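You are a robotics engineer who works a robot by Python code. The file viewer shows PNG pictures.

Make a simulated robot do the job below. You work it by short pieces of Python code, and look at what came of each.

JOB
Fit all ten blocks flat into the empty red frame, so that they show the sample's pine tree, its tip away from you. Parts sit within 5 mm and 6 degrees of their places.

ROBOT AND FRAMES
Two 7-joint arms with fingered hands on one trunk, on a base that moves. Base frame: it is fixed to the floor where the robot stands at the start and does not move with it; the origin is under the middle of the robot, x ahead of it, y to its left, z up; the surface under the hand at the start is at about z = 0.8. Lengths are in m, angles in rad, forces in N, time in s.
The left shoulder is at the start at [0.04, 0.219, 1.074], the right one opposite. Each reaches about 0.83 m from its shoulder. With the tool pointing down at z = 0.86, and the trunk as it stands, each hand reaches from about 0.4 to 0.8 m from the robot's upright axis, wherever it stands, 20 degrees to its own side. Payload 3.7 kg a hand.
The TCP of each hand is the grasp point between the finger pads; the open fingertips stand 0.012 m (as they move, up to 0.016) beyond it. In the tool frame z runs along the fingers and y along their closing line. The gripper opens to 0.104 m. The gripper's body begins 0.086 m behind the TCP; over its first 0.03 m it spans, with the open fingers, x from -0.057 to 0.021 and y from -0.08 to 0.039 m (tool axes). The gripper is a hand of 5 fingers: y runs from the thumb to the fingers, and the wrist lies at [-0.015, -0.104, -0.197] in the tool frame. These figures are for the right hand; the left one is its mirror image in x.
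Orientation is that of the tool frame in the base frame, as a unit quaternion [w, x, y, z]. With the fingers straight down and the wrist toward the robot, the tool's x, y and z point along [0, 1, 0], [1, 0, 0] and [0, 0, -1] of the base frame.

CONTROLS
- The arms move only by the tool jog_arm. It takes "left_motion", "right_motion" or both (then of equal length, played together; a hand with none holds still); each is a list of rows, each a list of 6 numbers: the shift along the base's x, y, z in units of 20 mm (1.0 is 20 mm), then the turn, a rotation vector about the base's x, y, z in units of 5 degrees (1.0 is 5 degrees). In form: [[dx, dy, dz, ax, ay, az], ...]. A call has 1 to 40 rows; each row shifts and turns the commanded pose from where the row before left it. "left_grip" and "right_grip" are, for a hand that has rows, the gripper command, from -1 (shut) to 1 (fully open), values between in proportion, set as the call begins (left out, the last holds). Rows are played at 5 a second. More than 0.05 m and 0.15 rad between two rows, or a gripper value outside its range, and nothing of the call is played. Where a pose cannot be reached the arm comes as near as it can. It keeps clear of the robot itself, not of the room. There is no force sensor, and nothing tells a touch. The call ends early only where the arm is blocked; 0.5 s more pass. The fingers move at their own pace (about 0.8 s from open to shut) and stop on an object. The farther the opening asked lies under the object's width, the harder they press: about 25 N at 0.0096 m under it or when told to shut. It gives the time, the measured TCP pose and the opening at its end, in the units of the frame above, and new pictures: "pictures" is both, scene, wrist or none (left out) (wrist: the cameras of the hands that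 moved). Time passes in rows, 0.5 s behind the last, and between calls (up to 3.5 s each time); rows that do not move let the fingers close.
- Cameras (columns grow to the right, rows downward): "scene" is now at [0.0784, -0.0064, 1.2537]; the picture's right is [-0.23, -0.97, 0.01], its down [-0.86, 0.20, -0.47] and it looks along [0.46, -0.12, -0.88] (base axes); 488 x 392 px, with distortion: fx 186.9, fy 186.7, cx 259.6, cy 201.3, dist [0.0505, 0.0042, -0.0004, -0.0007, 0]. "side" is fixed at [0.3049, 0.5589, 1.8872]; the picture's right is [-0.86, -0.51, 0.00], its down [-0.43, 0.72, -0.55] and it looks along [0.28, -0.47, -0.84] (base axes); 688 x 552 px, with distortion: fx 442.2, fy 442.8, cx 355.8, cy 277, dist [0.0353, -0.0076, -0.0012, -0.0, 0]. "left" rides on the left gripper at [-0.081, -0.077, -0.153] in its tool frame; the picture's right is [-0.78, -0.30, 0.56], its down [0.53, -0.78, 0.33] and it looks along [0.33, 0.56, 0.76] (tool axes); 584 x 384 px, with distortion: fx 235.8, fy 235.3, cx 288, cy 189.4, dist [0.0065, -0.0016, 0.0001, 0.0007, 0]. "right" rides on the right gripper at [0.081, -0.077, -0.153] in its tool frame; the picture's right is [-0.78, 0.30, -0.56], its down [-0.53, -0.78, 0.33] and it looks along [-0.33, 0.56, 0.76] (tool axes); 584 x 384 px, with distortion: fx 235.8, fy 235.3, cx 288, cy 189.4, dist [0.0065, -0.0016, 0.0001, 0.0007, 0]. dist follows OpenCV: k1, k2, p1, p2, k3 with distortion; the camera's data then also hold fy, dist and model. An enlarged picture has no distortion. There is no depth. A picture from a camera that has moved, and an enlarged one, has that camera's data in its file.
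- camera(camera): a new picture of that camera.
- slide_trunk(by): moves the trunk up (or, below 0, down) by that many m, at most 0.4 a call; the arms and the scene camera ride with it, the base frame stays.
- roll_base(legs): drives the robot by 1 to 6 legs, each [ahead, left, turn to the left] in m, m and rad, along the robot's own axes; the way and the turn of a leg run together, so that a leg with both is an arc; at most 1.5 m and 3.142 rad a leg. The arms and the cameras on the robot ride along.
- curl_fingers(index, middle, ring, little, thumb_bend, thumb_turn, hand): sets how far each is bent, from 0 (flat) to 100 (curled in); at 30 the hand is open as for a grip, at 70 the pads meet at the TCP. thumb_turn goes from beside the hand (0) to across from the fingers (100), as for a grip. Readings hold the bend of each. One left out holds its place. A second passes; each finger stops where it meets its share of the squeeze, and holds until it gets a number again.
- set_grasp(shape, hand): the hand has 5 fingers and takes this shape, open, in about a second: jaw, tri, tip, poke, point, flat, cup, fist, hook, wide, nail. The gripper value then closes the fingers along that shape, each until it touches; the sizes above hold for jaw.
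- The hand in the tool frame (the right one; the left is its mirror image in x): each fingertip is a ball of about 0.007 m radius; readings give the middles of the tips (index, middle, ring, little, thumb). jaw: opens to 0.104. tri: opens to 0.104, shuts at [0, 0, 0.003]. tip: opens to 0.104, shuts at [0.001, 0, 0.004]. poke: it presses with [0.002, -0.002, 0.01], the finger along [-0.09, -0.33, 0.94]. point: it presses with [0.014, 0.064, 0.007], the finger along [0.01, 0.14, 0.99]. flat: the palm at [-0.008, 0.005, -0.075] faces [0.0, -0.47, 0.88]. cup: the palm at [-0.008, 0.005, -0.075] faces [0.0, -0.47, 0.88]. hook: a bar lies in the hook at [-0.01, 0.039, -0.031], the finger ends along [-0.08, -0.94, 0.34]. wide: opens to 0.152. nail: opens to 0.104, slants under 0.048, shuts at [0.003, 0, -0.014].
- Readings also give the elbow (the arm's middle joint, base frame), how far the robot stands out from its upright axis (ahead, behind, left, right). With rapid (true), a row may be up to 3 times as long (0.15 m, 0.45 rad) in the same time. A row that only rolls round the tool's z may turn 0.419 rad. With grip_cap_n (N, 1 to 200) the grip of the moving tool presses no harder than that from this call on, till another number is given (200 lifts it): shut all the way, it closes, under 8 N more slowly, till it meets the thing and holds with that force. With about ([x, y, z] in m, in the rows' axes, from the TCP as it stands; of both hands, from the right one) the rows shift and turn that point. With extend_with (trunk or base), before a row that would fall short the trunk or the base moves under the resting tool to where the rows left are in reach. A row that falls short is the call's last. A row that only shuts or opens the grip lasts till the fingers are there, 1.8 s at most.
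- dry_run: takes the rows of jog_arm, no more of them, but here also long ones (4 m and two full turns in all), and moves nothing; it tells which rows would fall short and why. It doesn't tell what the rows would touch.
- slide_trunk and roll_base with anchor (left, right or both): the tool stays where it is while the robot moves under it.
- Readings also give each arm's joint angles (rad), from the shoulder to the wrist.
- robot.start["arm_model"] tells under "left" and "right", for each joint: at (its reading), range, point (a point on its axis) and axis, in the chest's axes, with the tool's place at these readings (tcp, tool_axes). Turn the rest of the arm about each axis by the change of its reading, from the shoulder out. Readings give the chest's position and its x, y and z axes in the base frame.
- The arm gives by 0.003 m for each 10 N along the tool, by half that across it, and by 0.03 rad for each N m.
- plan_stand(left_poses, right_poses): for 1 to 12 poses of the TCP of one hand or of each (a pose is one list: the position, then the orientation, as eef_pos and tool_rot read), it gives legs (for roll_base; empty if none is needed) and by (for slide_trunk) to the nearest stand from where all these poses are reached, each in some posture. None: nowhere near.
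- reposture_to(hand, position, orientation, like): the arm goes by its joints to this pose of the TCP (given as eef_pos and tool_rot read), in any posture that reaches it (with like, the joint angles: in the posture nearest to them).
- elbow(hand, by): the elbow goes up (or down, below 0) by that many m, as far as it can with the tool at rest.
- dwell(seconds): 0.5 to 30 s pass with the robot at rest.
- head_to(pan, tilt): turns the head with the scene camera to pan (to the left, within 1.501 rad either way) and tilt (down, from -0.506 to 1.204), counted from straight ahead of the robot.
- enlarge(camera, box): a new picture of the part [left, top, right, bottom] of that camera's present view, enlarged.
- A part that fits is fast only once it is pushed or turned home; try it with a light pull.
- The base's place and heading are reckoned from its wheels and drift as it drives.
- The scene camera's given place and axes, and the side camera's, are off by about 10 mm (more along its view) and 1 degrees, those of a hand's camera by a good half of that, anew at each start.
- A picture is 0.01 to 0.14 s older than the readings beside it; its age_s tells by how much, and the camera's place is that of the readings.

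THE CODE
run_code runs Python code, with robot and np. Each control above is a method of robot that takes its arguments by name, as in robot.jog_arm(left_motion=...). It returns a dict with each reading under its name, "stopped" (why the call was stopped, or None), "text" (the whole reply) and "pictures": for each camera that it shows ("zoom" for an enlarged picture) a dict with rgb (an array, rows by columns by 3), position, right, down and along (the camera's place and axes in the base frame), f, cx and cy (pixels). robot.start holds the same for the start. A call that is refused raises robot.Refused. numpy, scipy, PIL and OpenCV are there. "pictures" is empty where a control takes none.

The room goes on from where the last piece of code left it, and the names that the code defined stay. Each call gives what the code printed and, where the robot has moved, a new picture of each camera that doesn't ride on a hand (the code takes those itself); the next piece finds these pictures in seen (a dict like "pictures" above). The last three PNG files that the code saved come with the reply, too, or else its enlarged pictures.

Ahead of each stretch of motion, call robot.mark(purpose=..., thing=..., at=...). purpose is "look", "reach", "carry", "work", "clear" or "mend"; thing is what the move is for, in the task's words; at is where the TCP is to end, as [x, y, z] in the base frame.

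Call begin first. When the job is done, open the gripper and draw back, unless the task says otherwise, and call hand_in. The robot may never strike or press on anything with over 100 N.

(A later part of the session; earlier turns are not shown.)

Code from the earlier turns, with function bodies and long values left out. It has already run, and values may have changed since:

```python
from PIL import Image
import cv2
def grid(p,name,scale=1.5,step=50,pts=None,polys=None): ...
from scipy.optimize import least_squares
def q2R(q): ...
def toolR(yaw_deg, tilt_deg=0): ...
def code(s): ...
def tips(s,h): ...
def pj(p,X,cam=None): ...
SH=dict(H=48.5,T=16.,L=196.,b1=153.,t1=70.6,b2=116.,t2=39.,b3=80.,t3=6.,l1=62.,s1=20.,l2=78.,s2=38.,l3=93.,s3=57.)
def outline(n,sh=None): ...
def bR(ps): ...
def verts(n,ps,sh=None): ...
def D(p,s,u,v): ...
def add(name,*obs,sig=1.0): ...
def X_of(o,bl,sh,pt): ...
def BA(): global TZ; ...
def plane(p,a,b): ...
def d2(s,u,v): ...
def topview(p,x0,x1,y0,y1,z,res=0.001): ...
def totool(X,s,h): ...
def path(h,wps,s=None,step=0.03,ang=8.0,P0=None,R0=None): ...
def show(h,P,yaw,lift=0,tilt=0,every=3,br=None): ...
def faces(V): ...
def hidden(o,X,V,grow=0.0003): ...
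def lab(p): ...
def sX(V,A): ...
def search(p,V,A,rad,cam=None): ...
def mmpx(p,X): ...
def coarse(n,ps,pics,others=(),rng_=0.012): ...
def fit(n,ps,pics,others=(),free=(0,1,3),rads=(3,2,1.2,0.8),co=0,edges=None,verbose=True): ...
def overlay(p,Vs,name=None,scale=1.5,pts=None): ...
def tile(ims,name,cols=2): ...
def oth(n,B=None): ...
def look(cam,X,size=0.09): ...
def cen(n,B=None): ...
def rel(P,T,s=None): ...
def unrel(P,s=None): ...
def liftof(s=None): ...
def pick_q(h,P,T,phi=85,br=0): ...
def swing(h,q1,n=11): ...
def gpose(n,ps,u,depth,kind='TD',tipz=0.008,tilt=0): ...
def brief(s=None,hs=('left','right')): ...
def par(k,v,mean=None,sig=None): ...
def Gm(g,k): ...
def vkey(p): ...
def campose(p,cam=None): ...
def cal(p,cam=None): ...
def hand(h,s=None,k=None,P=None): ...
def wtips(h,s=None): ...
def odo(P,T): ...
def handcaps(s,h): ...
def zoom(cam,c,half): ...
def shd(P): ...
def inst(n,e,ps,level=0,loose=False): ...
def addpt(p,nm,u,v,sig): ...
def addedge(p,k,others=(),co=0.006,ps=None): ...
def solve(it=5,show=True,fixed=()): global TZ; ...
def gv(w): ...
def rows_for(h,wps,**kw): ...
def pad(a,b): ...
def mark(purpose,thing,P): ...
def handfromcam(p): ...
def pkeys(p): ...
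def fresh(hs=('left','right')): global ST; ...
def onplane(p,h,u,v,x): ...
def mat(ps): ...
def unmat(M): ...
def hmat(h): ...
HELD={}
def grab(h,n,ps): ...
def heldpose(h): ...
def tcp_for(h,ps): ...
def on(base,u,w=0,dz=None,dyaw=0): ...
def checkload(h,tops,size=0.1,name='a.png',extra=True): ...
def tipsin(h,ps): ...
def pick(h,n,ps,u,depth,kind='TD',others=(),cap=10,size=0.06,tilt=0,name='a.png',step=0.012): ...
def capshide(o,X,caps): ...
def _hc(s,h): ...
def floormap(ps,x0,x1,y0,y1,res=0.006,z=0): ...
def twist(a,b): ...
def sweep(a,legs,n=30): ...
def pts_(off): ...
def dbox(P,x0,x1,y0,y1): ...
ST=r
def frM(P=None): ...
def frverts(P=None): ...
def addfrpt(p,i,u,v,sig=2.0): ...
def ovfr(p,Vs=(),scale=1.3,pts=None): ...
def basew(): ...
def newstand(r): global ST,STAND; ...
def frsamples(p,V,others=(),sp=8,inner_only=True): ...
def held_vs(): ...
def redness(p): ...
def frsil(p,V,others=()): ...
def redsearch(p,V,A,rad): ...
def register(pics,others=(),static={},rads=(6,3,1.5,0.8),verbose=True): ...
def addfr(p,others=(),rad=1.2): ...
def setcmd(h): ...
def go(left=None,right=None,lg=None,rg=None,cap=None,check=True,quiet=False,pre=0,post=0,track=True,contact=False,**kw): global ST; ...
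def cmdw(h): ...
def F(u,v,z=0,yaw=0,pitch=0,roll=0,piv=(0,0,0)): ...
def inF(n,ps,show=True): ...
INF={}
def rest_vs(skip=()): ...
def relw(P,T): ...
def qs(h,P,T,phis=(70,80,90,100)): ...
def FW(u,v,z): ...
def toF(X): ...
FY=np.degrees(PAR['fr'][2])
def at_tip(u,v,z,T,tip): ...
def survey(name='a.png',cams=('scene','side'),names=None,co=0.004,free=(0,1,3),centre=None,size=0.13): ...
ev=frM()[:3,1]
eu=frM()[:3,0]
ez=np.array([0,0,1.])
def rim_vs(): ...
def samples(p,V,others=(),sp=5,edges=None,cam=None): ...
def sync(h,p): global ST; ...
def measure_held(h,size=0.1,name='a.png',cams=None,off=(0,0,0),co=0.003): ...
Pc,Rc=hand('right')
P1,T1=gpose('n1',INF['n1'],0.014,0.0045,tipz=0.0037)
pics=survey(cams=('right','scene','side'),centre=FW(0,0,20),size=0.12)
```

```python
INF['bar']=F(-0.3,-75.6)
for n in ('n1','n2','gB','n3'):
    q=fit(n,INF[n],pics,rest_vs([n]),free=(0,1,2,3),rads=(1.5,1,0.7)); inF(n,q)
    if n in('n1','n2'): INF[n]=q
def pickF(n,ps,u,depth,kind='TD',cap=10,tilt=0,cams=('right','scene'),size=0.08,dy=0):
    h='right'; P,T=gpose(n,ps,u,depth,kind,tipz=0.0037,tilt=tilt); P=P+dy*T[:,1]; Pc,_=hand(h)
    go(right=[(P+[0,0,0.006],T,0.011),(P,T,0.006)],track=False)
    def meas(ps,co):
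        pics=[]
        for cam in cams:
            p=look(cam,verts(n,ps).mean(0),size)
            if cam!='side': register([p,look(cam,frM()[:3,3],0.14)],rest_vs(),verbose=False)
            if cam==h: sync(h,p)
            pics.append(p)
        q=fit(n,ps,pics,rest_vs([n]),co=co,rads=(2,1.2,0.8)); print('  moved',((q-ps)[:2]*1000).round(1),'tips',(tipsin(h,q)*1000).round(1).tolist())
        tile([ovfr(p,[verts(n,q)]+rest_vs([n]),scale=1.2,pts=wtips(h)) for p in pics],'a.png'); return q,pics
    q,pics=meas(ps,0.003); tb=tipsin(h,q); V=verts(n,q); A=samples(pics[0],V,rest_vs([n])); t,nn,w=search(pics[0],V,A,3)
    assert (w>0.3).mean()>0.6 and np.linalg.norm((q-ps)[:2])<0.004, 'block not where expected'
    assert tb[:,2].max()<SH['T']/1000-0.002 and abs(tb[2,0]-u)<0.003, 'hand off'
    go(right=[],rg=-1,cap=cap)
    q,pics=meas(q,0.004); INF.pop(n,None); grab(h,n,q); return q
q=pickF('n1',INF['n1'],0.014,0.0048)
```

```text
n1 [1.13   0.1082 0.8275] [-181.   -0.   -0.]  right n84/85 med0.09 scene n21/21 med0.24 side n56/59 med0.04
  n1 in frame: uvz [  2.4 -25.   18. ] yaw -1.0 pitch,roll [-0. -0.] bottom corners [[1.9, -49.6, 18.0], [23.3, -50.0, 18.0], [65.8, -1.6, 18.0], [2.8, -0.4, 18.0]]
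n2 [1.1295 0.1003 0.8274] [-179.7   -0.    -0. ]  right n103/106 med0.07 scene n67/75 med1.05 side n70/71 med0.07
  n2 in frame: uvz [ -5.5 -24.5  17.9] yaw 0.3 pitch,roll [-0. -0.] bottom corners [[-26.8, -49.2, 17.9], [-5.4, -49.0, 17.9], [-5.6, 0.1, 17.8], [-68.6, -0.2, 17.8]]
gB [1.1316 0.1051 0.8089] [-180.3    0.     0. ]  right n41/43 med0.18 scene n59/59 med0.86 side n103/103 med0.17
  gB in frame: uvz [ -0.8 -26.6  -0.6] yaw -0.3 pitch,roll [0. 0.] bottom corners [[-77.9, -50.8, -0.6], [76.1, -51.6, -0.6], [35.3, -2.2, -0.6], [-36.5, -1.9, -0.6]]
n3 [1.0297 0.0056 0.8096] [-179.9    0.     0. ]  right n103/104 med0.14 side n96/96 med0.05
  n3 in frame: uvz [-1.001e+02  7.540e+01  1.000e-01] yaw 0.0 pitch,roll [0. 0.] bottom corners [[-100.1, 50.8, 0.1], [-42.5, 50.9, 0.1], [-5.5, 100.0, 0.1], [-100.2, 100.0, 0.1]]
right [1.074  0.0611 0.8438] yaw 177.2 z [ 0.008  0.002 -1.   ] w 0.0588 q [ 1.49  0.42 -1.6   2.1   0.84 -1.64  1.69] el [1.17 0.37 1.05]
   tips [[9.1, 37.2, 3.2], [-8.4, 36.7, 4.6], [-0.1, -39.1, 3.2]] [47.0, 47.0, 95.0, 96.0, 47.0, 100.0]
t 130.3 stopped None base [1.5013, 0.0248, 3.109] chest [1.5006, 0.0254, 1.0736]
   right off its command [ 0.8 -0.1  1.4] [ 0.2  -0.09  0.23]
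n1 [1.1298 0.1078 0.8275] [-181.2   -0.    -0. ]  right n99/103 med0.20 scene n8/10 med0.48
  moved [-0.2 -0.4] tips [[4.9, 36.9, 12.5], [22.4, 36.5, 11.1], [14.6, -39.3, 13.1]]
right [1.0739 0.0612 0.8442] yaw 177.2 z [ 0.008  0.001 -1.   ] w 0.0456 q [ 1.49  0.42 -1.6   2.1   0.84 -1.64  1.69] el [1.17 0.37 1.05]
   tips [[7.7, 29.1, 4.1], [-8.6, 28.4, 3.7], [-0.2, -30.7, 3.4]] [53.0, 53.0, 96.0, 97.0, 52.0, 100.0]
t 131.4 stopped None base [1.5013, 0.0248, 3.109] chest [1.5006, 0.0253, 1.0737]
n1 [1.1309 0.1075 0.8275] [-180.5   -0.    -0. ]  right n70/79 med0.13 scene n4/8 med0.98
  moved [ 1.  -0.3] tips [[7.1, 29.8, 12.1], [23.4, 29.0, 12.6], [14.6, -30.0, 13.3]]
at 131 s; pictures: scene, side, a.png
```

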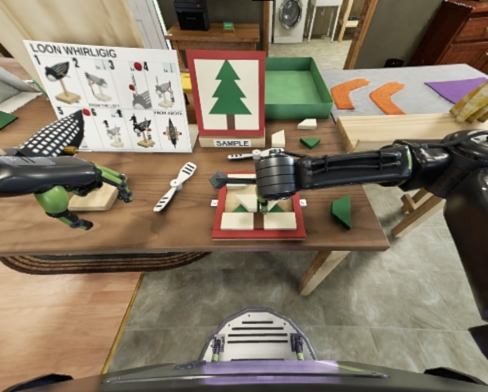

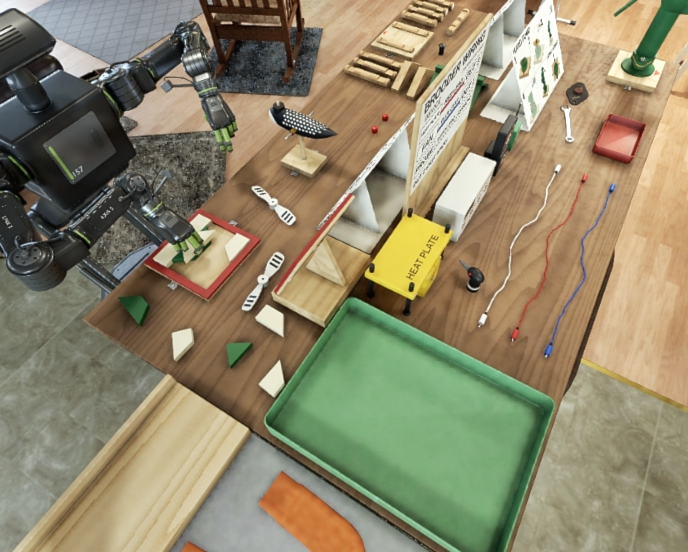

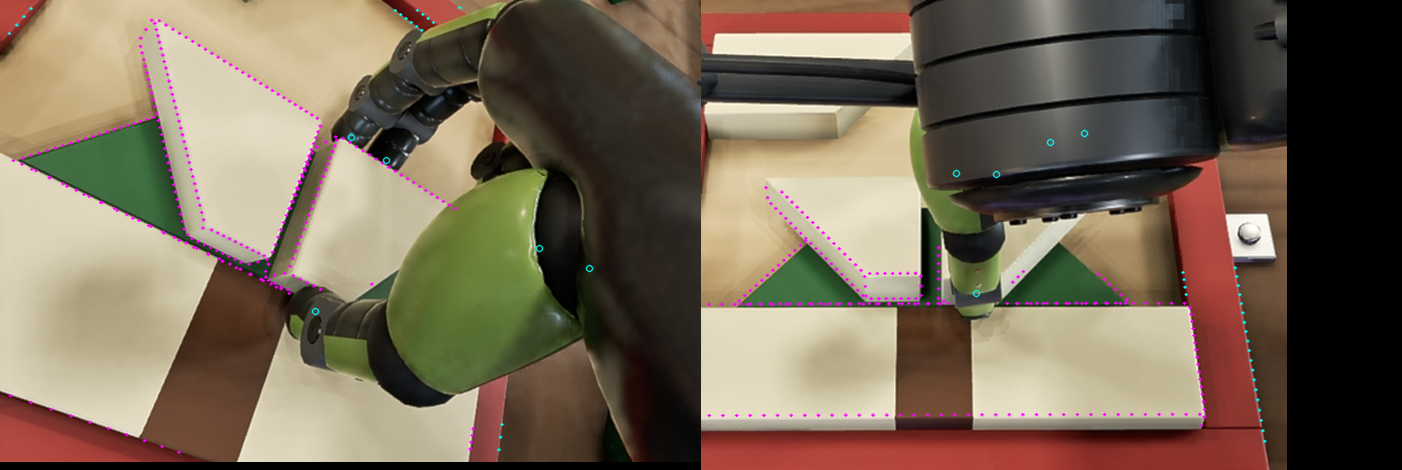

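```python
def measure_held(h,size=0.1,name='a.png',cams=None,off=(0,0,0),co=0.003):
    n=HELD[h][0]; pics=[]; c_=verts(n,heldpose(h)).mean(0)+off; use=[]
    for cam in cams or (h,'scene','side'):
        p=look(cam,c_,size if cam==h else 0.09)
        if cam!='side':
            stat={k:v for k,v in INF.items() if k in SURE}
            register([p,look(cam,frM()[:3,3],0.15)],held_vs()+rest_vs(stat),static=stat)
        if cam==h: sync(h,p)
        pics.append(p)
    ps=heldpose(h); q=ps
    for it in range(2): q=fit(n,q,pics,rest_vs(),co=co if it==0 else 0,free=range(6),verbose=it==1,rads=(2,1.2,0.8) if it==0 else (1.2,0.8,0.6))
    print('  vs expected',((q-ps)[:3]*1000).round(1),np.degrees((q-ps)[3:]).round(1)); inF(n,q); grab(h,n,q); print('  tips in block',(tipsin(h,q)*1000).round(1).tolist(),'in frame',toF(wtips(h)[[0,1,4]]).round(1).tolist())
    Vs=held_vs()+rest_vs(); tile([ovfr(p,Vs,scale={'side':0.9,'scene':1.3}.get(p['cam'],1.2)) for p in pics],name); return q,pics
SURE={'n3','bar'}; INF['gB']=F(-0.5,-26.4); INF['n3']=F(-100.15,75.45)
far=(0,SH['H']/2,0); Pc,Rc=hand('right')
Pt,Tt=tcp_for('right',F(-96,-16,13,pitch=-13,piv=far)); mark('carry','small cream block',Pt)
go(right=[(Pc+0.008*ez+0.001*eu,Rc),(Pc+0.025*ez,Rc,0.018),(*tcp_for('right',F(-80,-18,42,pitch=-9,piv=far)),0.028),(*tcp_for('right',F(-95,-16,28,pitch=-13,piv=far)),0.022),(Pt,Tt,0.015)],track=False,post=1)
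q,pics=measure_held('right')
```

```text
right [ 1.055  -0.0356  0.8454] yaw 177.6 z [ 0.233 -0.011 -0.972] w 0.0419 q [ 1.48  0.1  -1.52  1.64  1.07 -1.61  1.53] el [1.15 0.27 1.05]
   tips [[8.5, 26.5, 3.1], [-9.4, 26.6, 2.8], [0.0, -29.7, 3.0]] [54.0, 55.0, 100.0, 100.0, 54.0, 100.0]
t 133.5 stopped None base [1.5013, 0.0248, 3.109] chest [1.4996, 0.0247, 1.0764]
   right off its command [-1.8 -0.3  3. ] [-0.19 -0.11  0.01]
reg right [-0.5  0.1 -1.8] [-0.02  0.07  0.03] n 273 med 0.06
reg scene [-0.1 -1.1  0.6] [ 0.04  0.05 -0.06] n 420 med 0.09
n1 [1.1168 0.0089 0.8294] [179.1 -13.5  -0.7]  right n53/81 med0.17 scene n16/55 med0.51 side n19/25 med0.32
  vs expected [-1.8 -1.1 -1.1] [-0.7 -0.4 -0.9]
  n1 in frame: uvz [-96.9 -11.7  19.8] yaw -1.0 pitch,roll [-13.5  -0.7] bottom corners [[-97.4, -35.6, 25.6], [-76.0, -35.9, 25.8], [-33.5, 11.3, 14.8], [-96.5, 12.2, 14.1]]
  tips in block [[7.2, 25.3, 13.9], [25.1, 25.5, 14.0], [16.1, -30.9, 13.9]] in frame [[-89.4, 16.0, 27.5], [-71.5, 16.0, 27.8], [-81.5, -38.7, 40.8]]
at 133 s; pictures: scene, side, a.png
```

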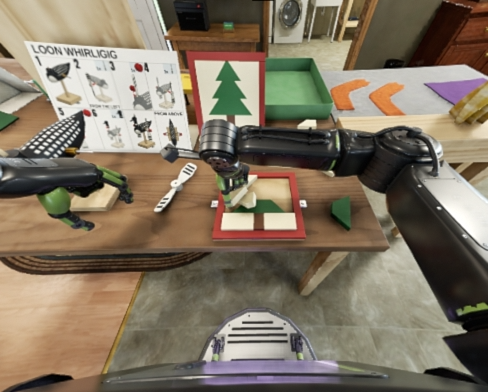

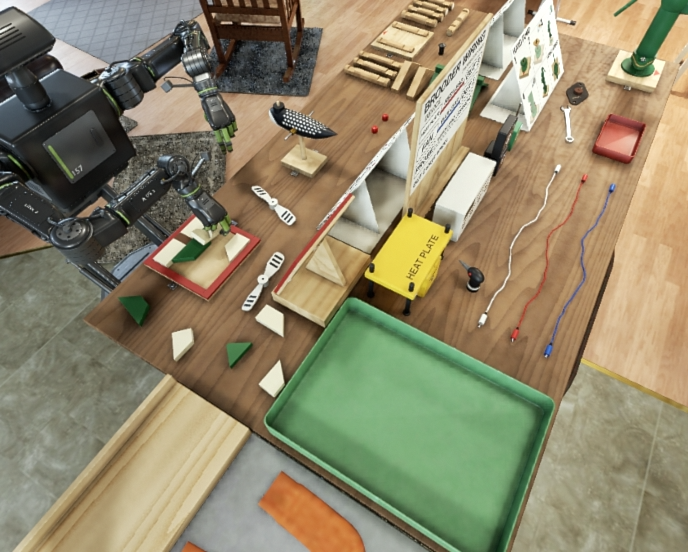

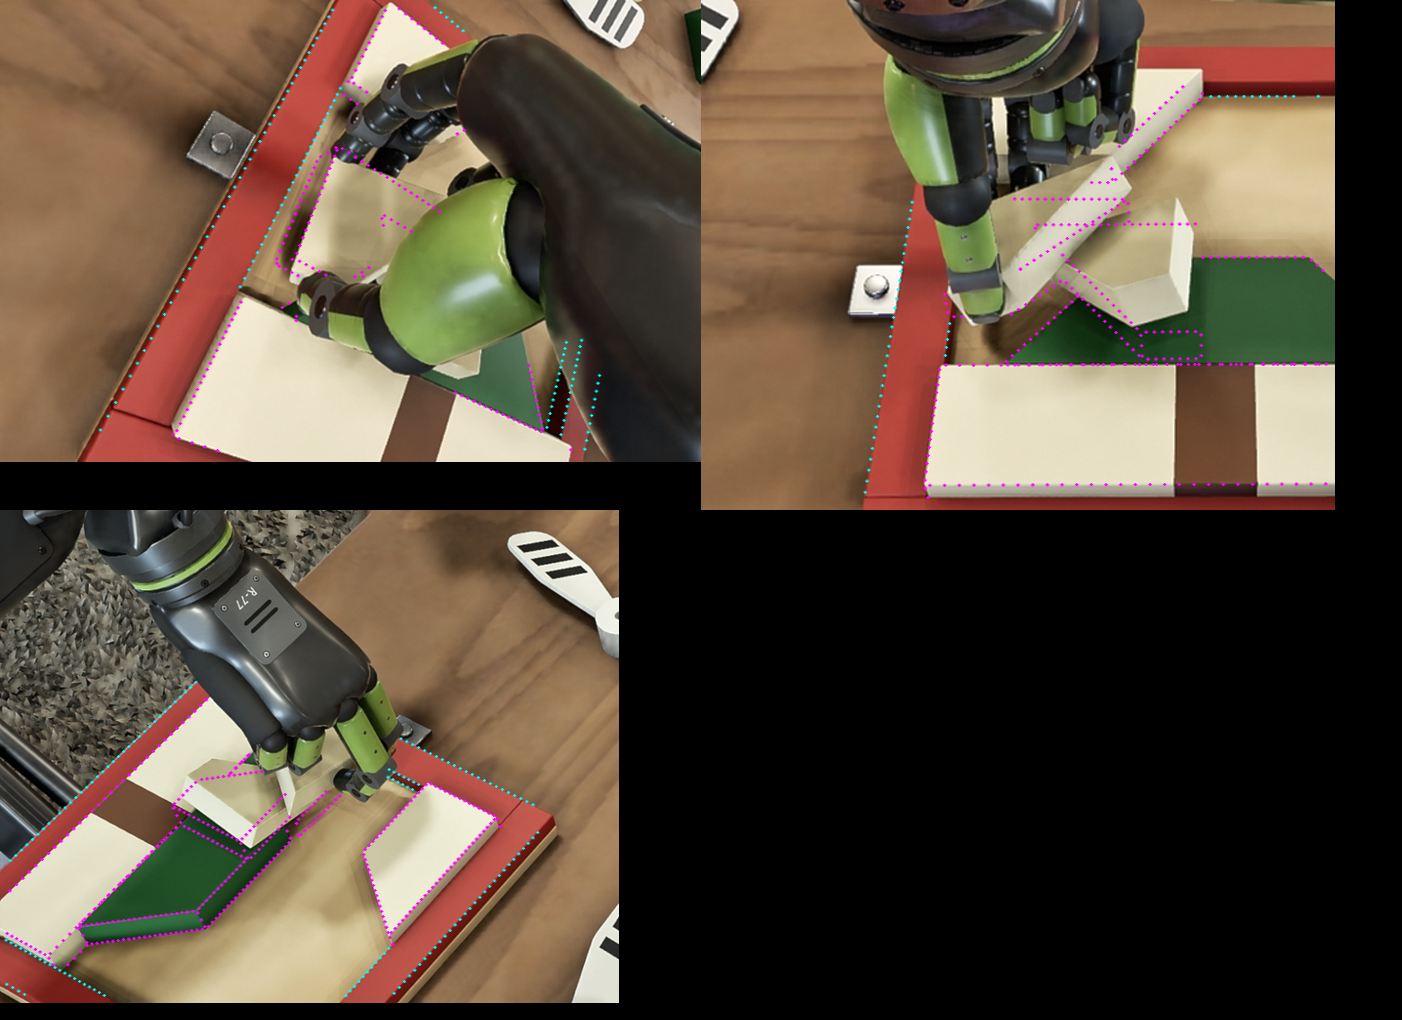

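```python
import inspect
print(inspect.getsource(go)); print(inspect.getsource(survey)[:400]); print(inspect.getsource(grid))
c_=FW(-45,-15,25)
pw=look('right',c_,0.09); ph=look('scene',c_,0.085); psd=look('side',c_,0.085)
for p,nm in ((pw,'a'),(ph,'b'),(psd,'c')):
    im=cv2.resize(np.ascontiguousarray(p['rgb']).astype(np.uint8),None,fx=2 if p['cam']!='side' else 1.6,fy=2 if p['cam']!='side' else 1.6,interpolation=cv2.INTER_CUBIC); print(p['cam'],p['rgb'].shape); Image.fromarray(im).save(nm+'.png')
brief()
```

```text
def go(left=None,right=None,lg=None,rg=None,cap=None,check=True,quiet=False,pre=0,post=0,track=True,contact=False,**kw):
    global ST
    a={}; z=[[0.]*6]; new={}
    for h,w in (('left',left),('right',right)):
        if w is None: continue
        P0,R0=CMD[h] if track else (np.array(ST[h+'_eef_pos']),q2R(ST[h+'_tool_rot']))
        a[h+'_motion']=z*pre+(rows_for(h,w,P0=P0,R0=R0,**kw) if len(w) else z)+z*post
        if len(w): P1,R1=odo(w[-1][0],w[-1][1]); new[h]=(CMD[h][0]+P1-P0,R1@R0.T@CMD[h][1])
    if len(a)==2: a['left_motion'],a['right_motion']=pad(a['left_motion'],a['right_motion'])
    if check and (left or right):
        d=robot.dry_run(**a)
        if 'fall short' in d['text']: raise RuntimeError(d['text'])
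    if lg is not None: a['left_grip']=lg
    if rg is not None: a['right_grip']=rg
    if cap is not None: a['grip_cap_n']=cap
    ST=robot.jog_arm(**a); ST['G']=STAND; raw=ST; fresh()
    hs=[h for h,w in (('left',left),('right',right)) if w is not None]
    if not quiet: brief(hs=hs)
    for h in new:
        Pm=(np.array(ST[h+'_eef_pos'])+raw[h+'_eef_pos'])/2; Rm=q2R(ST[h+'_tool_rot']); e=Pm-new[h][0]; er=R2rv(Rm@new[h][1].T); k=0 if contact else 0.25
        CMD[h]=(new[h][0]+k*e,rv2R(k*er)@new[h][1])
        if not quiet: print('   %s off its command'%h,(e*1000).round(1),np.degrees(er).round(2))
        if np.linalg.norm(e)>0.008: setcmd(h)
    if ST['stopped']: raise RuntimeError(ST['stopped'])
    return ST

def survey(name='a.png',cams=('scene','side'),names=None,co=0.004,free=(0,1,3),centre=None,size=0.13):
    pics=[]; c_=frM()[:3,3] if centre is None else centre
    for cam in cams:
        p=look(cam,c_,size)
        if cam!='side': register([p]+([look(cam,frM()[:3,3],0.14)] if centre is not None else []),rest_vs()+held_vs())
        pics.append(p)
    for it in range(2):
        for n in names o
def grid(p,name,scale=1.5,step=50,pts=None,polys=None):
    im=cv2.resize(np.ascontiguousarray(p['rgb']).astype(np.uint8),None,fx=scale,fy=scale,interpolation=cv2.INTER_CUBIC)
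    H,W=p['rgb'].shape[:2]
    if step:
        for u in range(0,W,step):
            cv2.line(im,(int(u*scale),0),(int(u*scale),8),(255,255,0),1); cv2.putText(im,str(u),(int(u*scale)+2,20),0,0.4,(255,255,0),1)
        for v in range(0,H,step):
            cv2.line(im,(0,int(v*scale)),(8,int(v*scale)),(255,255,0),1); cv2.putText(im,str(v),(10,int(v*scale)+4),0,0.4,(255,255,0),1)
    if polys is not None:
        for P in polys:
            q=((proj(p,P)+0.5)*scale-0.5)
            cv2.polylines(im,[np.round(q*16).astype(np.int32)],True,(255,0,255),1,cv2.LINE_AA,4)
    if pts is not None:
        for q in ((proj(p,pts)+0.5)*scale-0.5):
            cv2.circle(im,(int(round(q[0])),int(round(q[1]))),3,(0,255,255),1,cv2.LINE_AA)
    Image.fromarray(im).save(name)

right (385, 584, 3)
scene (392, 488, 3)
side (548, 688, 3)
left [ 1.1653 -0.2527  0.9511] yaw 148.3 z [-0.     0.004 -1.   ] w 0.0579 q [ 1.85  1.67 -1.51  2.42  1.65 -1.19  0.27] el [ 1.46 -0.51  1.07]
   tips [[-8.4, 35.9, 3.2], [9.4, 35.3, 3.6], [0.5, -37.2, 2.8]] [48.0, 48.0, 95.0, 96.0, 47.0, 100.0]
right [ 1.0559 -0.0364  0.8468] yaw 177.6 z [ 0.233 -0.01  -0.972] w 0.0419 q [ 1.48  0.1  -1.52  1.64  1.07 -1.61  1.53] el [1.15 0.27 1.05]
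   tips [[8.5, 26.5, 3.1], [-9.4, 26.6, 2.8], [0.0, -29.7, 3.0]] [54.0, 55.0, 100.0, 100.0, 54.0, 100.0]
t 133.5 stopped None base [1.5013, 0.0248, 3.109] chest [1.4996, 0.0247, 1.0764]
at 133 s; pictures: a.png, b.png, c.png
```

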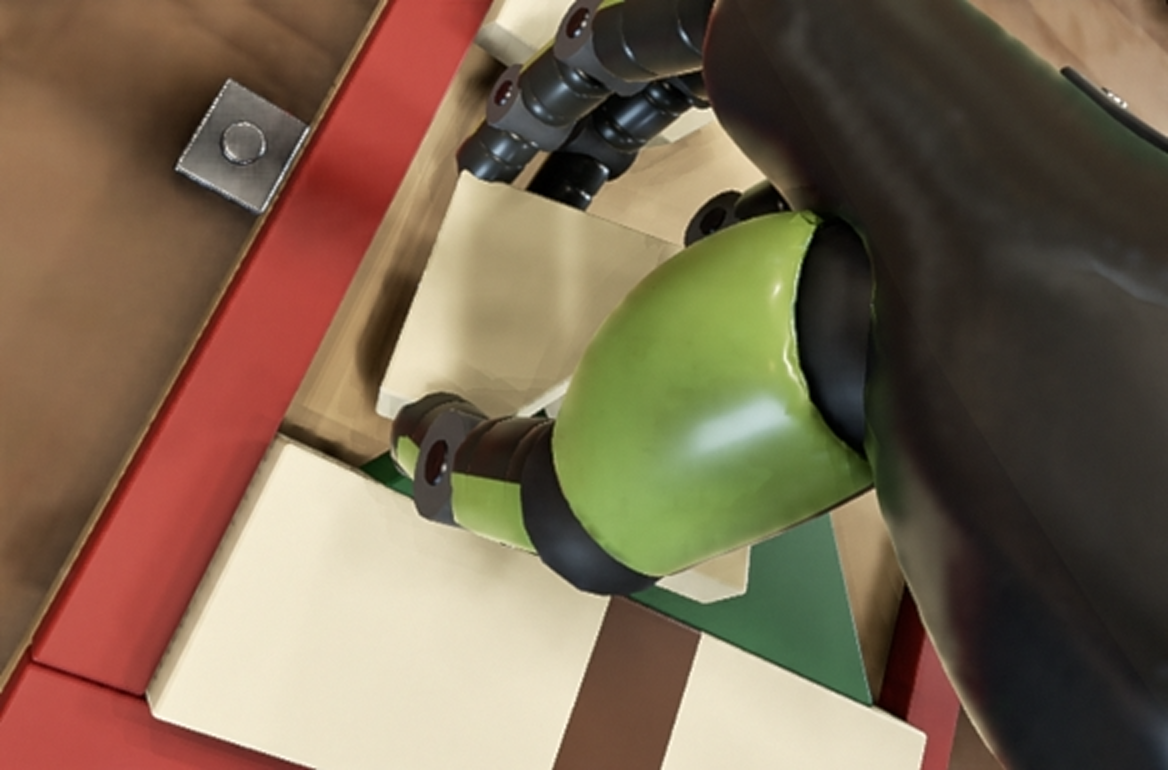

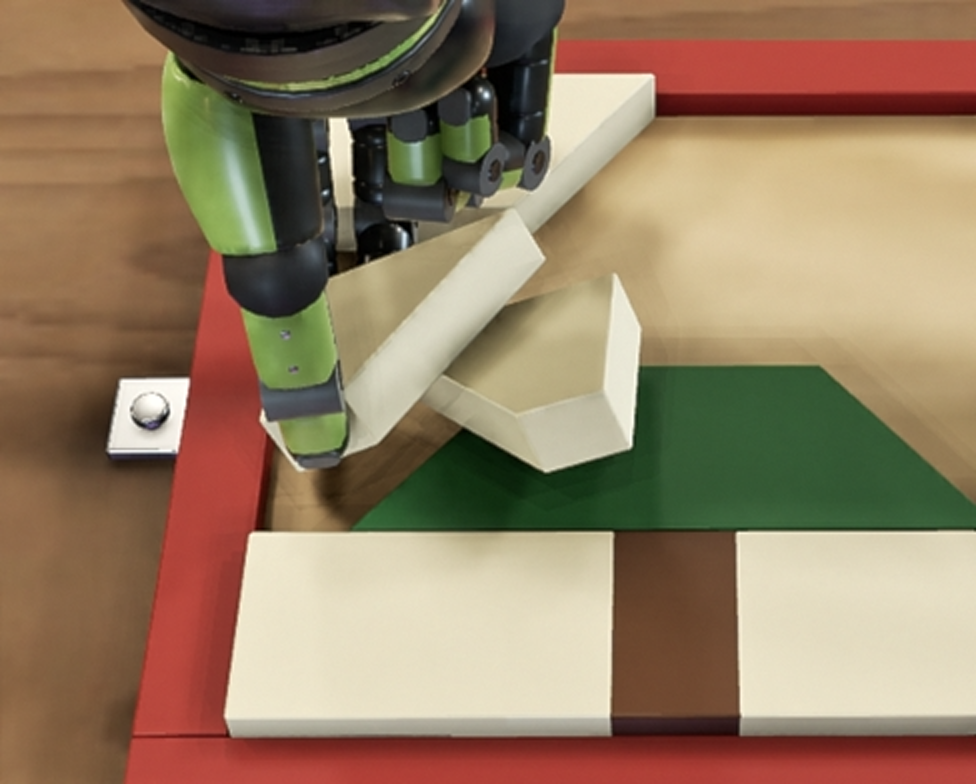

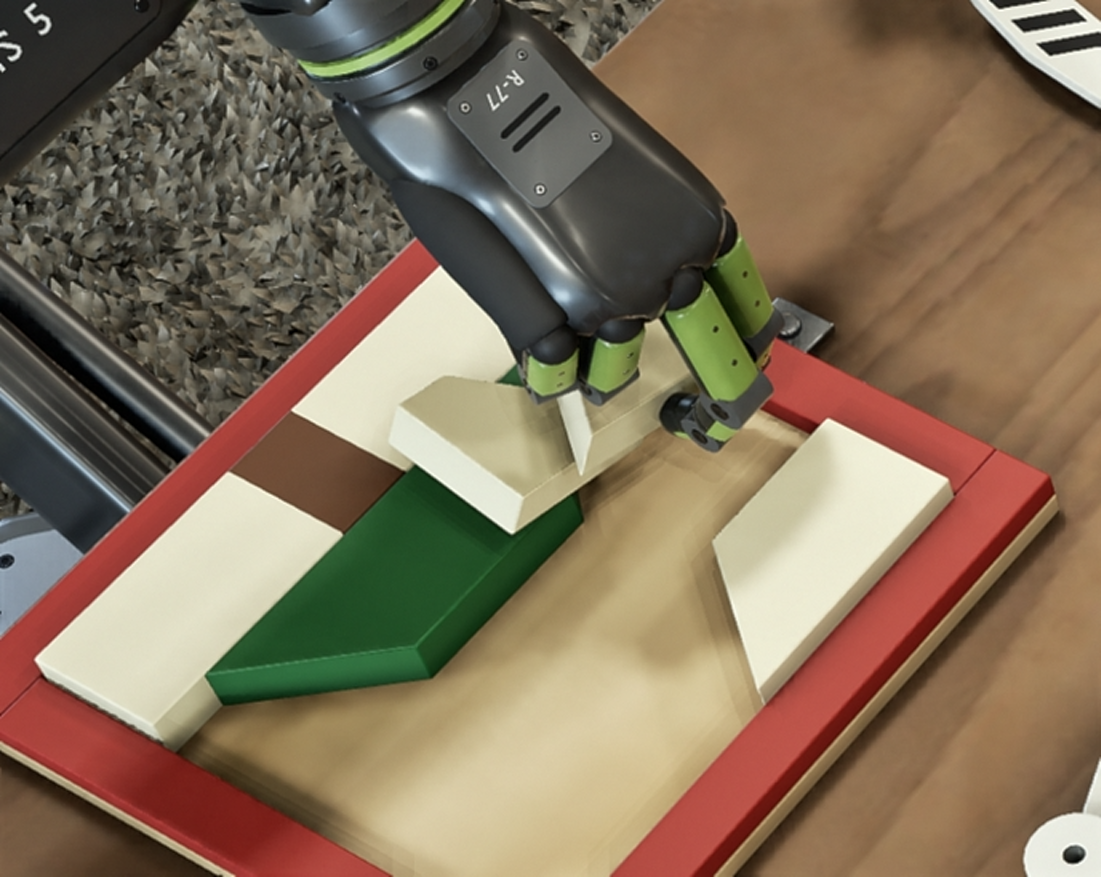

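```python
def pickfit(n,ps,obs):
    def f(x):
        V=verts(n,x); return np.concatenate([(pj(p,V[i])[0]-np.array(d2(s,u,v)))*mmpx(p,x[:3]) for p,s,i,u,v in obs])
    r=least_squares(f,ps,x_scale=[.01,.01,.01,.2,.2,.2]); print(n,'res',r.fun.round(1)); return r.x
q1=pickfit('n1',F(-100,-10,20,0,-13,-25),[(ph,2,2,515,208),(ph,2,6,545,257),(ph,2,5,378,444),(ph,2,0,262,418),(ph,2,4,298,470),(psd,1.6,2,591,432),(psd,1.6,6,582,475),(pw,2,3,464,171),(pw,2,0,380,392),(pw,2,4,376,411)])
q2=pickfit('n2',F(-10,-24,30,0,0,-25),[(ph,2,0,518,413),(ph,2,4,547,471),(ph,2,1,603,391),(ph,2,5,632,448),(ph,2,2,615,274),(ph,2,6,641,328),(psd,1.6,2,524,496),(psd,1.6,6,513,535),(psd,1.6,1,398,405),(psd,1.6,5,388,443),(psd,1.6,0,444,376)])
inF('n1',q1); inF('n2',q2)
grab('right','n1',q1); INF['n2']=q2
stat={k:INF[k] for k in ('n3','bar')}
for p in (pw,ph): register([p,look(p['cam'],frM()[:3,3],0.15)],held_vs()+rest_vs(stat),static=stat)
sync('right',pw); pics=[pw,ph,psd]
for it in range(2):
    q1=fit('n1',q1,pics,rest_vs(),free=range(6),rads=(1.5,1,0.7)); grab('right','n1',q1)
    q2=fit('n2',q2,pics,rest_vs(['n2'])+held_vs(),free=range(6),rads=(1.5,1,0.7)); INF['n2']=q2
for n in ('gB','bar','n3'):
    q=fit(n,INF[n],pics,rest_vs([n])+held_vs(),rads=(1.5,1,0.7),verbose=False); inF(n,q)
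_,V1=inF('n1',q1); _,V2=inF('n2',q2); print(V1.round(1)); print(V2.round(1))
print('tips in n1',(tipsin('right',q1)*1000).round(1).tolist(),'tips in frame',toF(wtips('right')).round(1).tolist())
tile([ovfr(p,held_vs()+rest_vs(),scale={'side':0.9,'scene':1.3}.get(p['cam'],1.2)) for p in pics],'a.png')
```

```text
n1 res [-0.2 -1.   0.2 -0.3 -0.1 -0.3 -0.5  0.7 -0.1  0.3 -0.3  0.8 -0.5  0.3
 -0.2 -1.1  0.1  0.2 -0.3  0.5]
n2 res [-0.5  0.6 -0.4  0.3  0.2 -0.3 -0.  -0.2 -0.2 -0.6 -0.2 -0.2 -0.   0.8
 -0.   0.1 -0.3  0.1 -0.3  0.  -0.  -0.3]
  n1 in frame: uvz [-88.8 -15.1  19.4] yaw 3.1 pitch,roll [-12.9 -23.6] bottom corners [[-88.6, -39.1, 24.8], [-69.1, -37.0, 33.3], [-31.5, 14.9, 39.1], [-88.9, 8.9, 14.1]]
  n2 in frame: uvz [ -9.2 -20.7  33.9] yaw 1.6 pitch,roll [-17.7 -20.7] bottom corners [[-29.9, -45.9, 33.7], [-9.9, -44.2, 41.2], [-8.5, 2.7, 26.5], [-67.4, -2.4, 4.7]]
reg right [-0.5  0.1 -1.7] [-0.03  0.07  0.05] n 254 med 0.06
reg scene [-0.2 -1.2  0.6] [ 0.04  0.06 -0.06] n 419 med 0.10
n1 [1.1206 0.0174 0.8283] [-177.   -14.9  -24.7]  right n54/56 med0.16 scene n56/58 med0.16 side n23/24 med0.11
n2 [1.1259 0.0966 0.844 ] [-178.6  -17.1  -21.4]  scene n85/93 med0.12 side n85/89 med0.17
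n1 [1.1206 0.0174 0.8283] [-177.   -15.   -24.8]  right n54/56 med0.16 scene n56/58 med0.16 side n23/24 med0.11
n2 [1.1259 0.0966 0.844 ] [-178.6  -17.1  -21.4]  scene n85/93 med0.12 side n85/89 med0.17
  gB in frame: uvz [ -0.1 -26.4   0. ] yaw -0.1 pitch,roll [0. 0.] bottom corners [[-77.1, -50.9, 0.0], [76.9, -51.1, 0.0], [35.8, -1.9, 0.0], [-36.0, -1.8, 0.0]]
  bar in frame: uvz [ -0.3 -75.6   0. ] yaw -0.0 pitch,roll [0. 0.] bottom corners [[-99.9, -100.1, 0.0], [99.4, -100.2, 0.0], [99.4, -51.0, 0.0], [-99.9, -51.0, 0.0]]
  n3 in frame: uvz [-100.1   75.4    0. ] yaw -0.0 pitch,roll [0. 0.] bottom corners [[-100.1, 50.8, 0.0], [-42.5, 50.8, 0.0], [-5.4, 99.9, 0.0], [-100.1, 100.0, 0.0]]
  n1 in frame: uvz [-88.5 -15.5  18.8] yaw 2.9 pitch,roll [-15.  -24.8] bottom corners [[-88.6, -39.3, 24.9], [-69.2, -37.1, 33.8], [-31.3, 14.7, 38.7], [-88.3, 8.3, 12.6]]
  n2 in frame: uvz [ -9.2 -20.9  34.5] yaw 1.3 pitch,roll [-17.1 -21.4] bottom corners [[-29.9, -46.1, 33.9], [-10.0, -44.5, 41.6], [-8.4, 2.6, 27.5], [-67.0, -2.2, 4.8]]
[[-95.9 -35.4  39.9]
 [-76.5 -33.2  48.7]
 [-38.6  18.6  53.6]
 [-95.6  12.2  27.6]
 [-88.6 -39.3  24.9]
 [-69.2 -37.1  33.8]
 [-31.3  14.7  38.7]
 [-88.3   8.3  12.6]]
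[[-36.2 -41.3  49. ]
 [-16.3 -39.7  56.7]
 [-14.7   7.4  42.6]
 [-73.2   2.6  19.9]
 [-29.9 -46.1  33.9]
 [-10.  -44.5  41.6]
 [ -8.4   2.6  27.5]
 [-67.   -2.2   4.8]]
tips in n1 [[6.0, 28.3, 15.3], [22.3, 28.3, 7.9], [13.0, -27.9, 11.0]] tips in frame [[-89.4, 16.0, 27.5], [-71.5, 16.0, 27.8], [-56.1, 1.3, 101.6], [-43.3, 0.6, 106.5], [-81.5, -38.7, 40.7]]
at 133 s; pictures: a.png
```

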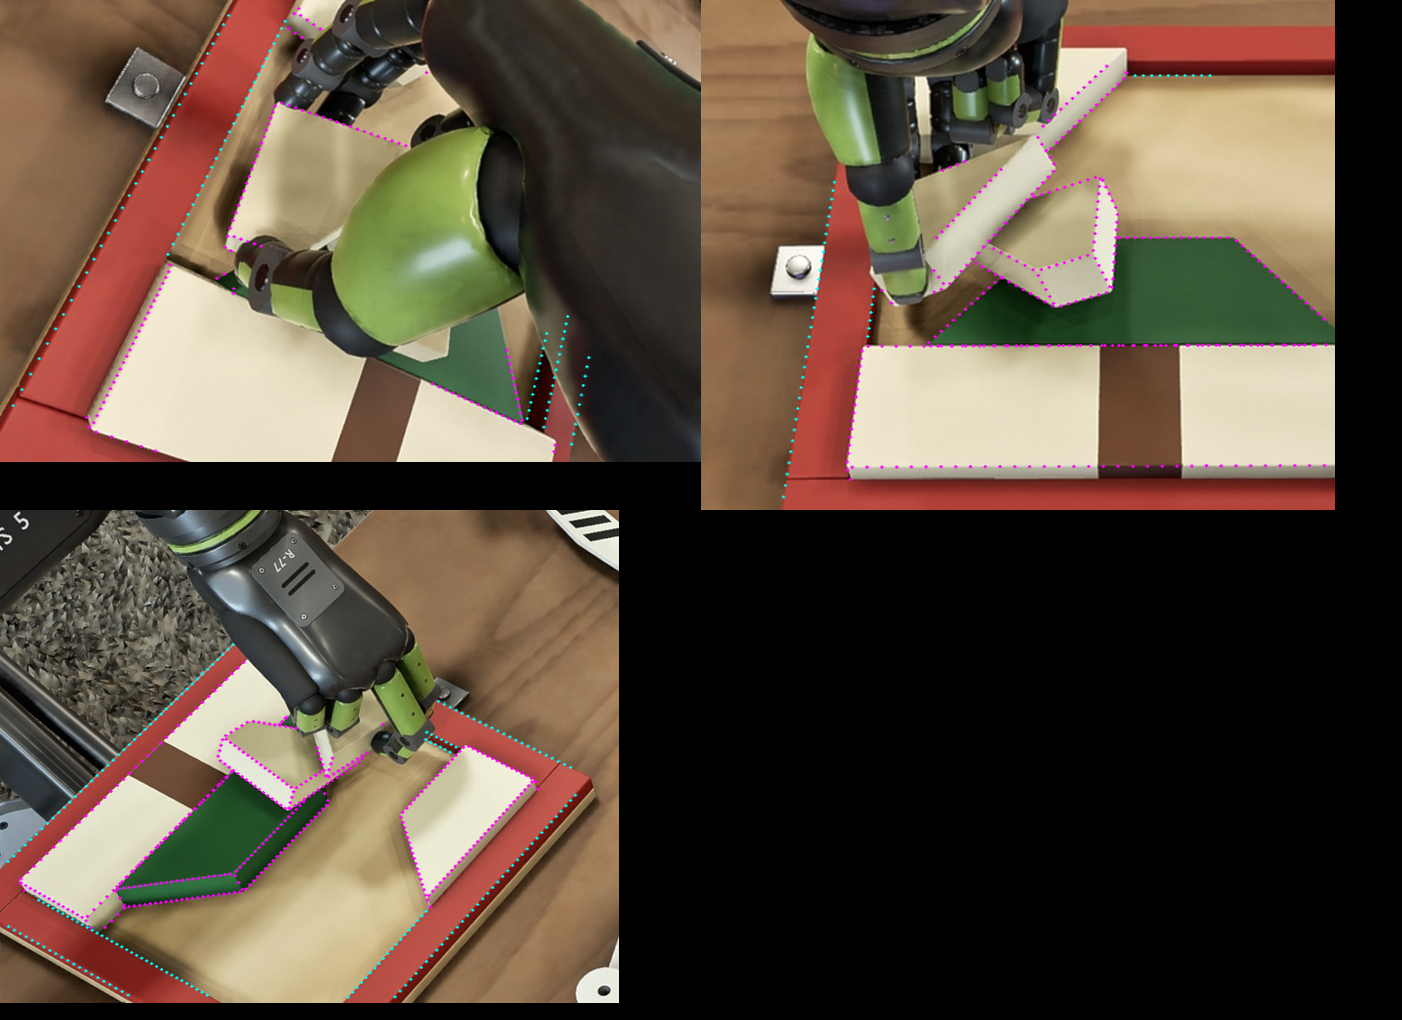

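```python
P0,R0=hand('right')
W=[(P0+[0,0,0.020],R0,0.005),(P0+[0,0,0.034],R0,0.010),(*tcp_for('right',F(-30,30,48,0,-6,-10)),0.02),(*tcp_for('right',F(10,46,30,0,0,0)),0.02),(*tcp_for('right',F(15,48,10)),0.01)]
for w in W: print(toF(w[0]).round(1),w[1][:,2].round(2))
rows=rows_for('right',W+[tcp_for('right',F(15,48,0))],P0=np.array(ST['right_eef_pos']),R0=q2R(ST['right_tool_rot']))
print(len(rows)); print(robot.dry_run(right_motion=rows)['text'])
print([ (j['range']) for j in robot.start['arm_model']['right']['joints']] if 'joints' in robot.start['arm_model']['right'] else robot.start['arm_model']['right'])
```

```text
[-81.2  -9.1  56.7] [ 0.23 -0.   -0.97]
[-81.2  -9.1  70.7] [ 0.23 -0.   -0.97]
[-18.   33.4  64.1] [ 0.08 -0.27 -0.96]
[24.7 47.7 44.1] [-0.02 -0.43 -0.9 ]
[29.7 49.7 24.1] [-0.02 -0.43 -0.9 ]
17
every row is in reach
right fingertips at the last pose, as now bent (base frame): [[0.973, 0.068, 0.821], [0.973, 0.085, 0.814], [1.008, 0.127, 0.868], [1.01, 0.14, 0.868], [1.029, 0.074, 0.817]]
{'at': [0.12287, 1.88984, 0.2604, 1.98357, 1.7284, -1.20969, 0.51121], 'range': [[-1.15192, 2.96706], [-0.40143, 2.56563], [-2.56563, 2.56563], [0.03491, 2.51327], [-2.86234, 2.86234], [-2.00713, 2.00713], [-3.00197, 3.00197]], 'point': [[0.049, -0.1594, -0.0023], [0.049, -0.2279, -0.0029], [0.0456, -0.3185, 0.026], [0.0563, -0.5283, 0.1006], [0.1445, -0.5027, 0.1279], [0.3173, -0.4125, 0.1682], [0.3498, -0.4119, 0.1238]], 'axis': [[-0.0001, -1.0, -0.0082], [-0.9935, 0.001, -0.1141], [-0.0359, -0.952, 0.3039], [-0.3604, 0.2959, 0.8846], [0.8682, 0.4532, 0.2021], [0.3934, -0.8769, 0.2761], [0.5896, 0.0102, -0.8076]], 'slides': [False, False, False, False, False, False, False], 'tcp': [0.4188, -0.3949, -0.0304], 'tool_axes': [[0.002, 0.9999, 0.014], [0.9999, -0.0017, -0.0153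], [-0.0152, 0.0141, -0.9998]]}
at 133 s; pictures: scene, side
```

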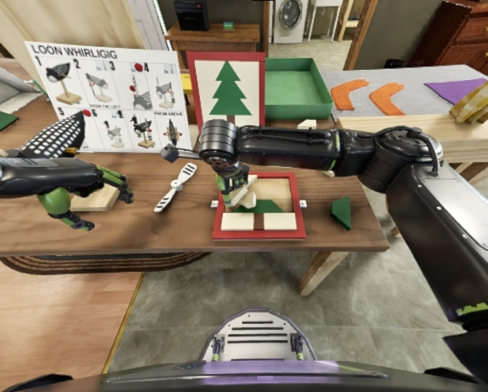

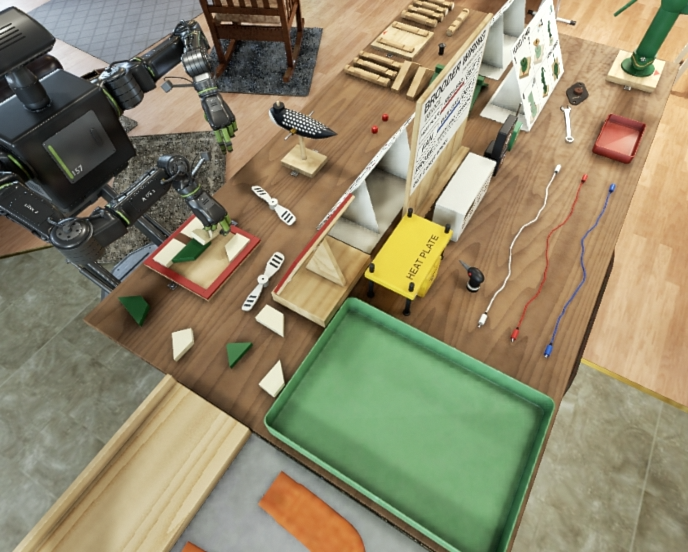

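```python
W=[(P0+[0,0,0.020],R0,0.005),(P0+[0,0,0.034],R0,0.010),(*tcp_for('right',F(-30,30,48,0,-6,-10)),0.02),(*tcp_for('right',F(10,46,30,0,0,-2)),0.02),(*tcp_for('right',F(15,48,10,0,0,-2)),0.01)]
mark('mend','cream block n1',W[-1][0]); setcmd('right')
go(right=W,track=False)
INF['n2']=F(-6,-24,17.5)
q,pics=measure_held('right',size=0.11)
pics=survey('b.png',names=['n2','gB'],co=0.008,centre=FW(-20,-10,17),size=0.1)
```

```text
right [1.     0.0764 0.8303] yaw 177.6 z [-0.035 -0.397 -0.917] w 0.0412 q [ 1.26  0.67 -1.44  1.97  0.72 -1.1   1.57] el [1.23 0.43 1.  ]
   tips [[8.5, 26.5, 3.1], [-7.3, 27.5, 3.3], [0.0, -29.7, 3.0]] [55.0, 55.0, 100.0, 100.0, 54.0, 100.0]
t 137.0 stopped None base [1.5013, 0.0248, 3.109] chest [1.5008, 0.026, 1.0789]
   right off its command [ 0.2  0.9 -3.9] [-0.03  0.34  0.02]
reg right [-0.1  0.2 -2.4] [-0.08  0.01  0.01] n 472 med 0.08
reg scene [ 0.5 -0.8  0.9] [ 0.09 -0.01 -0.05] n 647 med 0.10
n1 [1.0584 0.1206 0.8183] [-179.1    0.8    3. ]  right n17/19 med0.14 scene n19/19 med0.07 side n18/18 med0.05
  vs expected [ 0.3 -0.9  1.5] [0.9 0.5 5. ]
  n1 in frame: uvz [14.9 46.6  8.8] yaw 0.8 pitch,roll [0.8 3. ] bottom corners [[15.2, 22.0, 8.5], [36.6, 22.3, 7.4], [77.4, 72.1, 5.9], [14.5, 71.1, 9.2]]
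  tips in block [[6.0, 28.6, 14.1], [20.8, 29.3, 8.4], [12.6, -27.8, 10.8]] in frame [[21.2, 75.1, 22.9], [35.6, 76.0, 16.5], [28.4, 18.9, 18.6]]
reg scene [ 0.1 -1.2  1.1] [ 0.07  0.02 -0.09] n 365 med 0.09
  n2 u -6.4 v -22.8 z 17.5 yaw 2.2 
  gB u -0.3 v -26.2 z 0.0 yaw -0.0
at 137 s; pictures: scene, side, a.png, b.png
```

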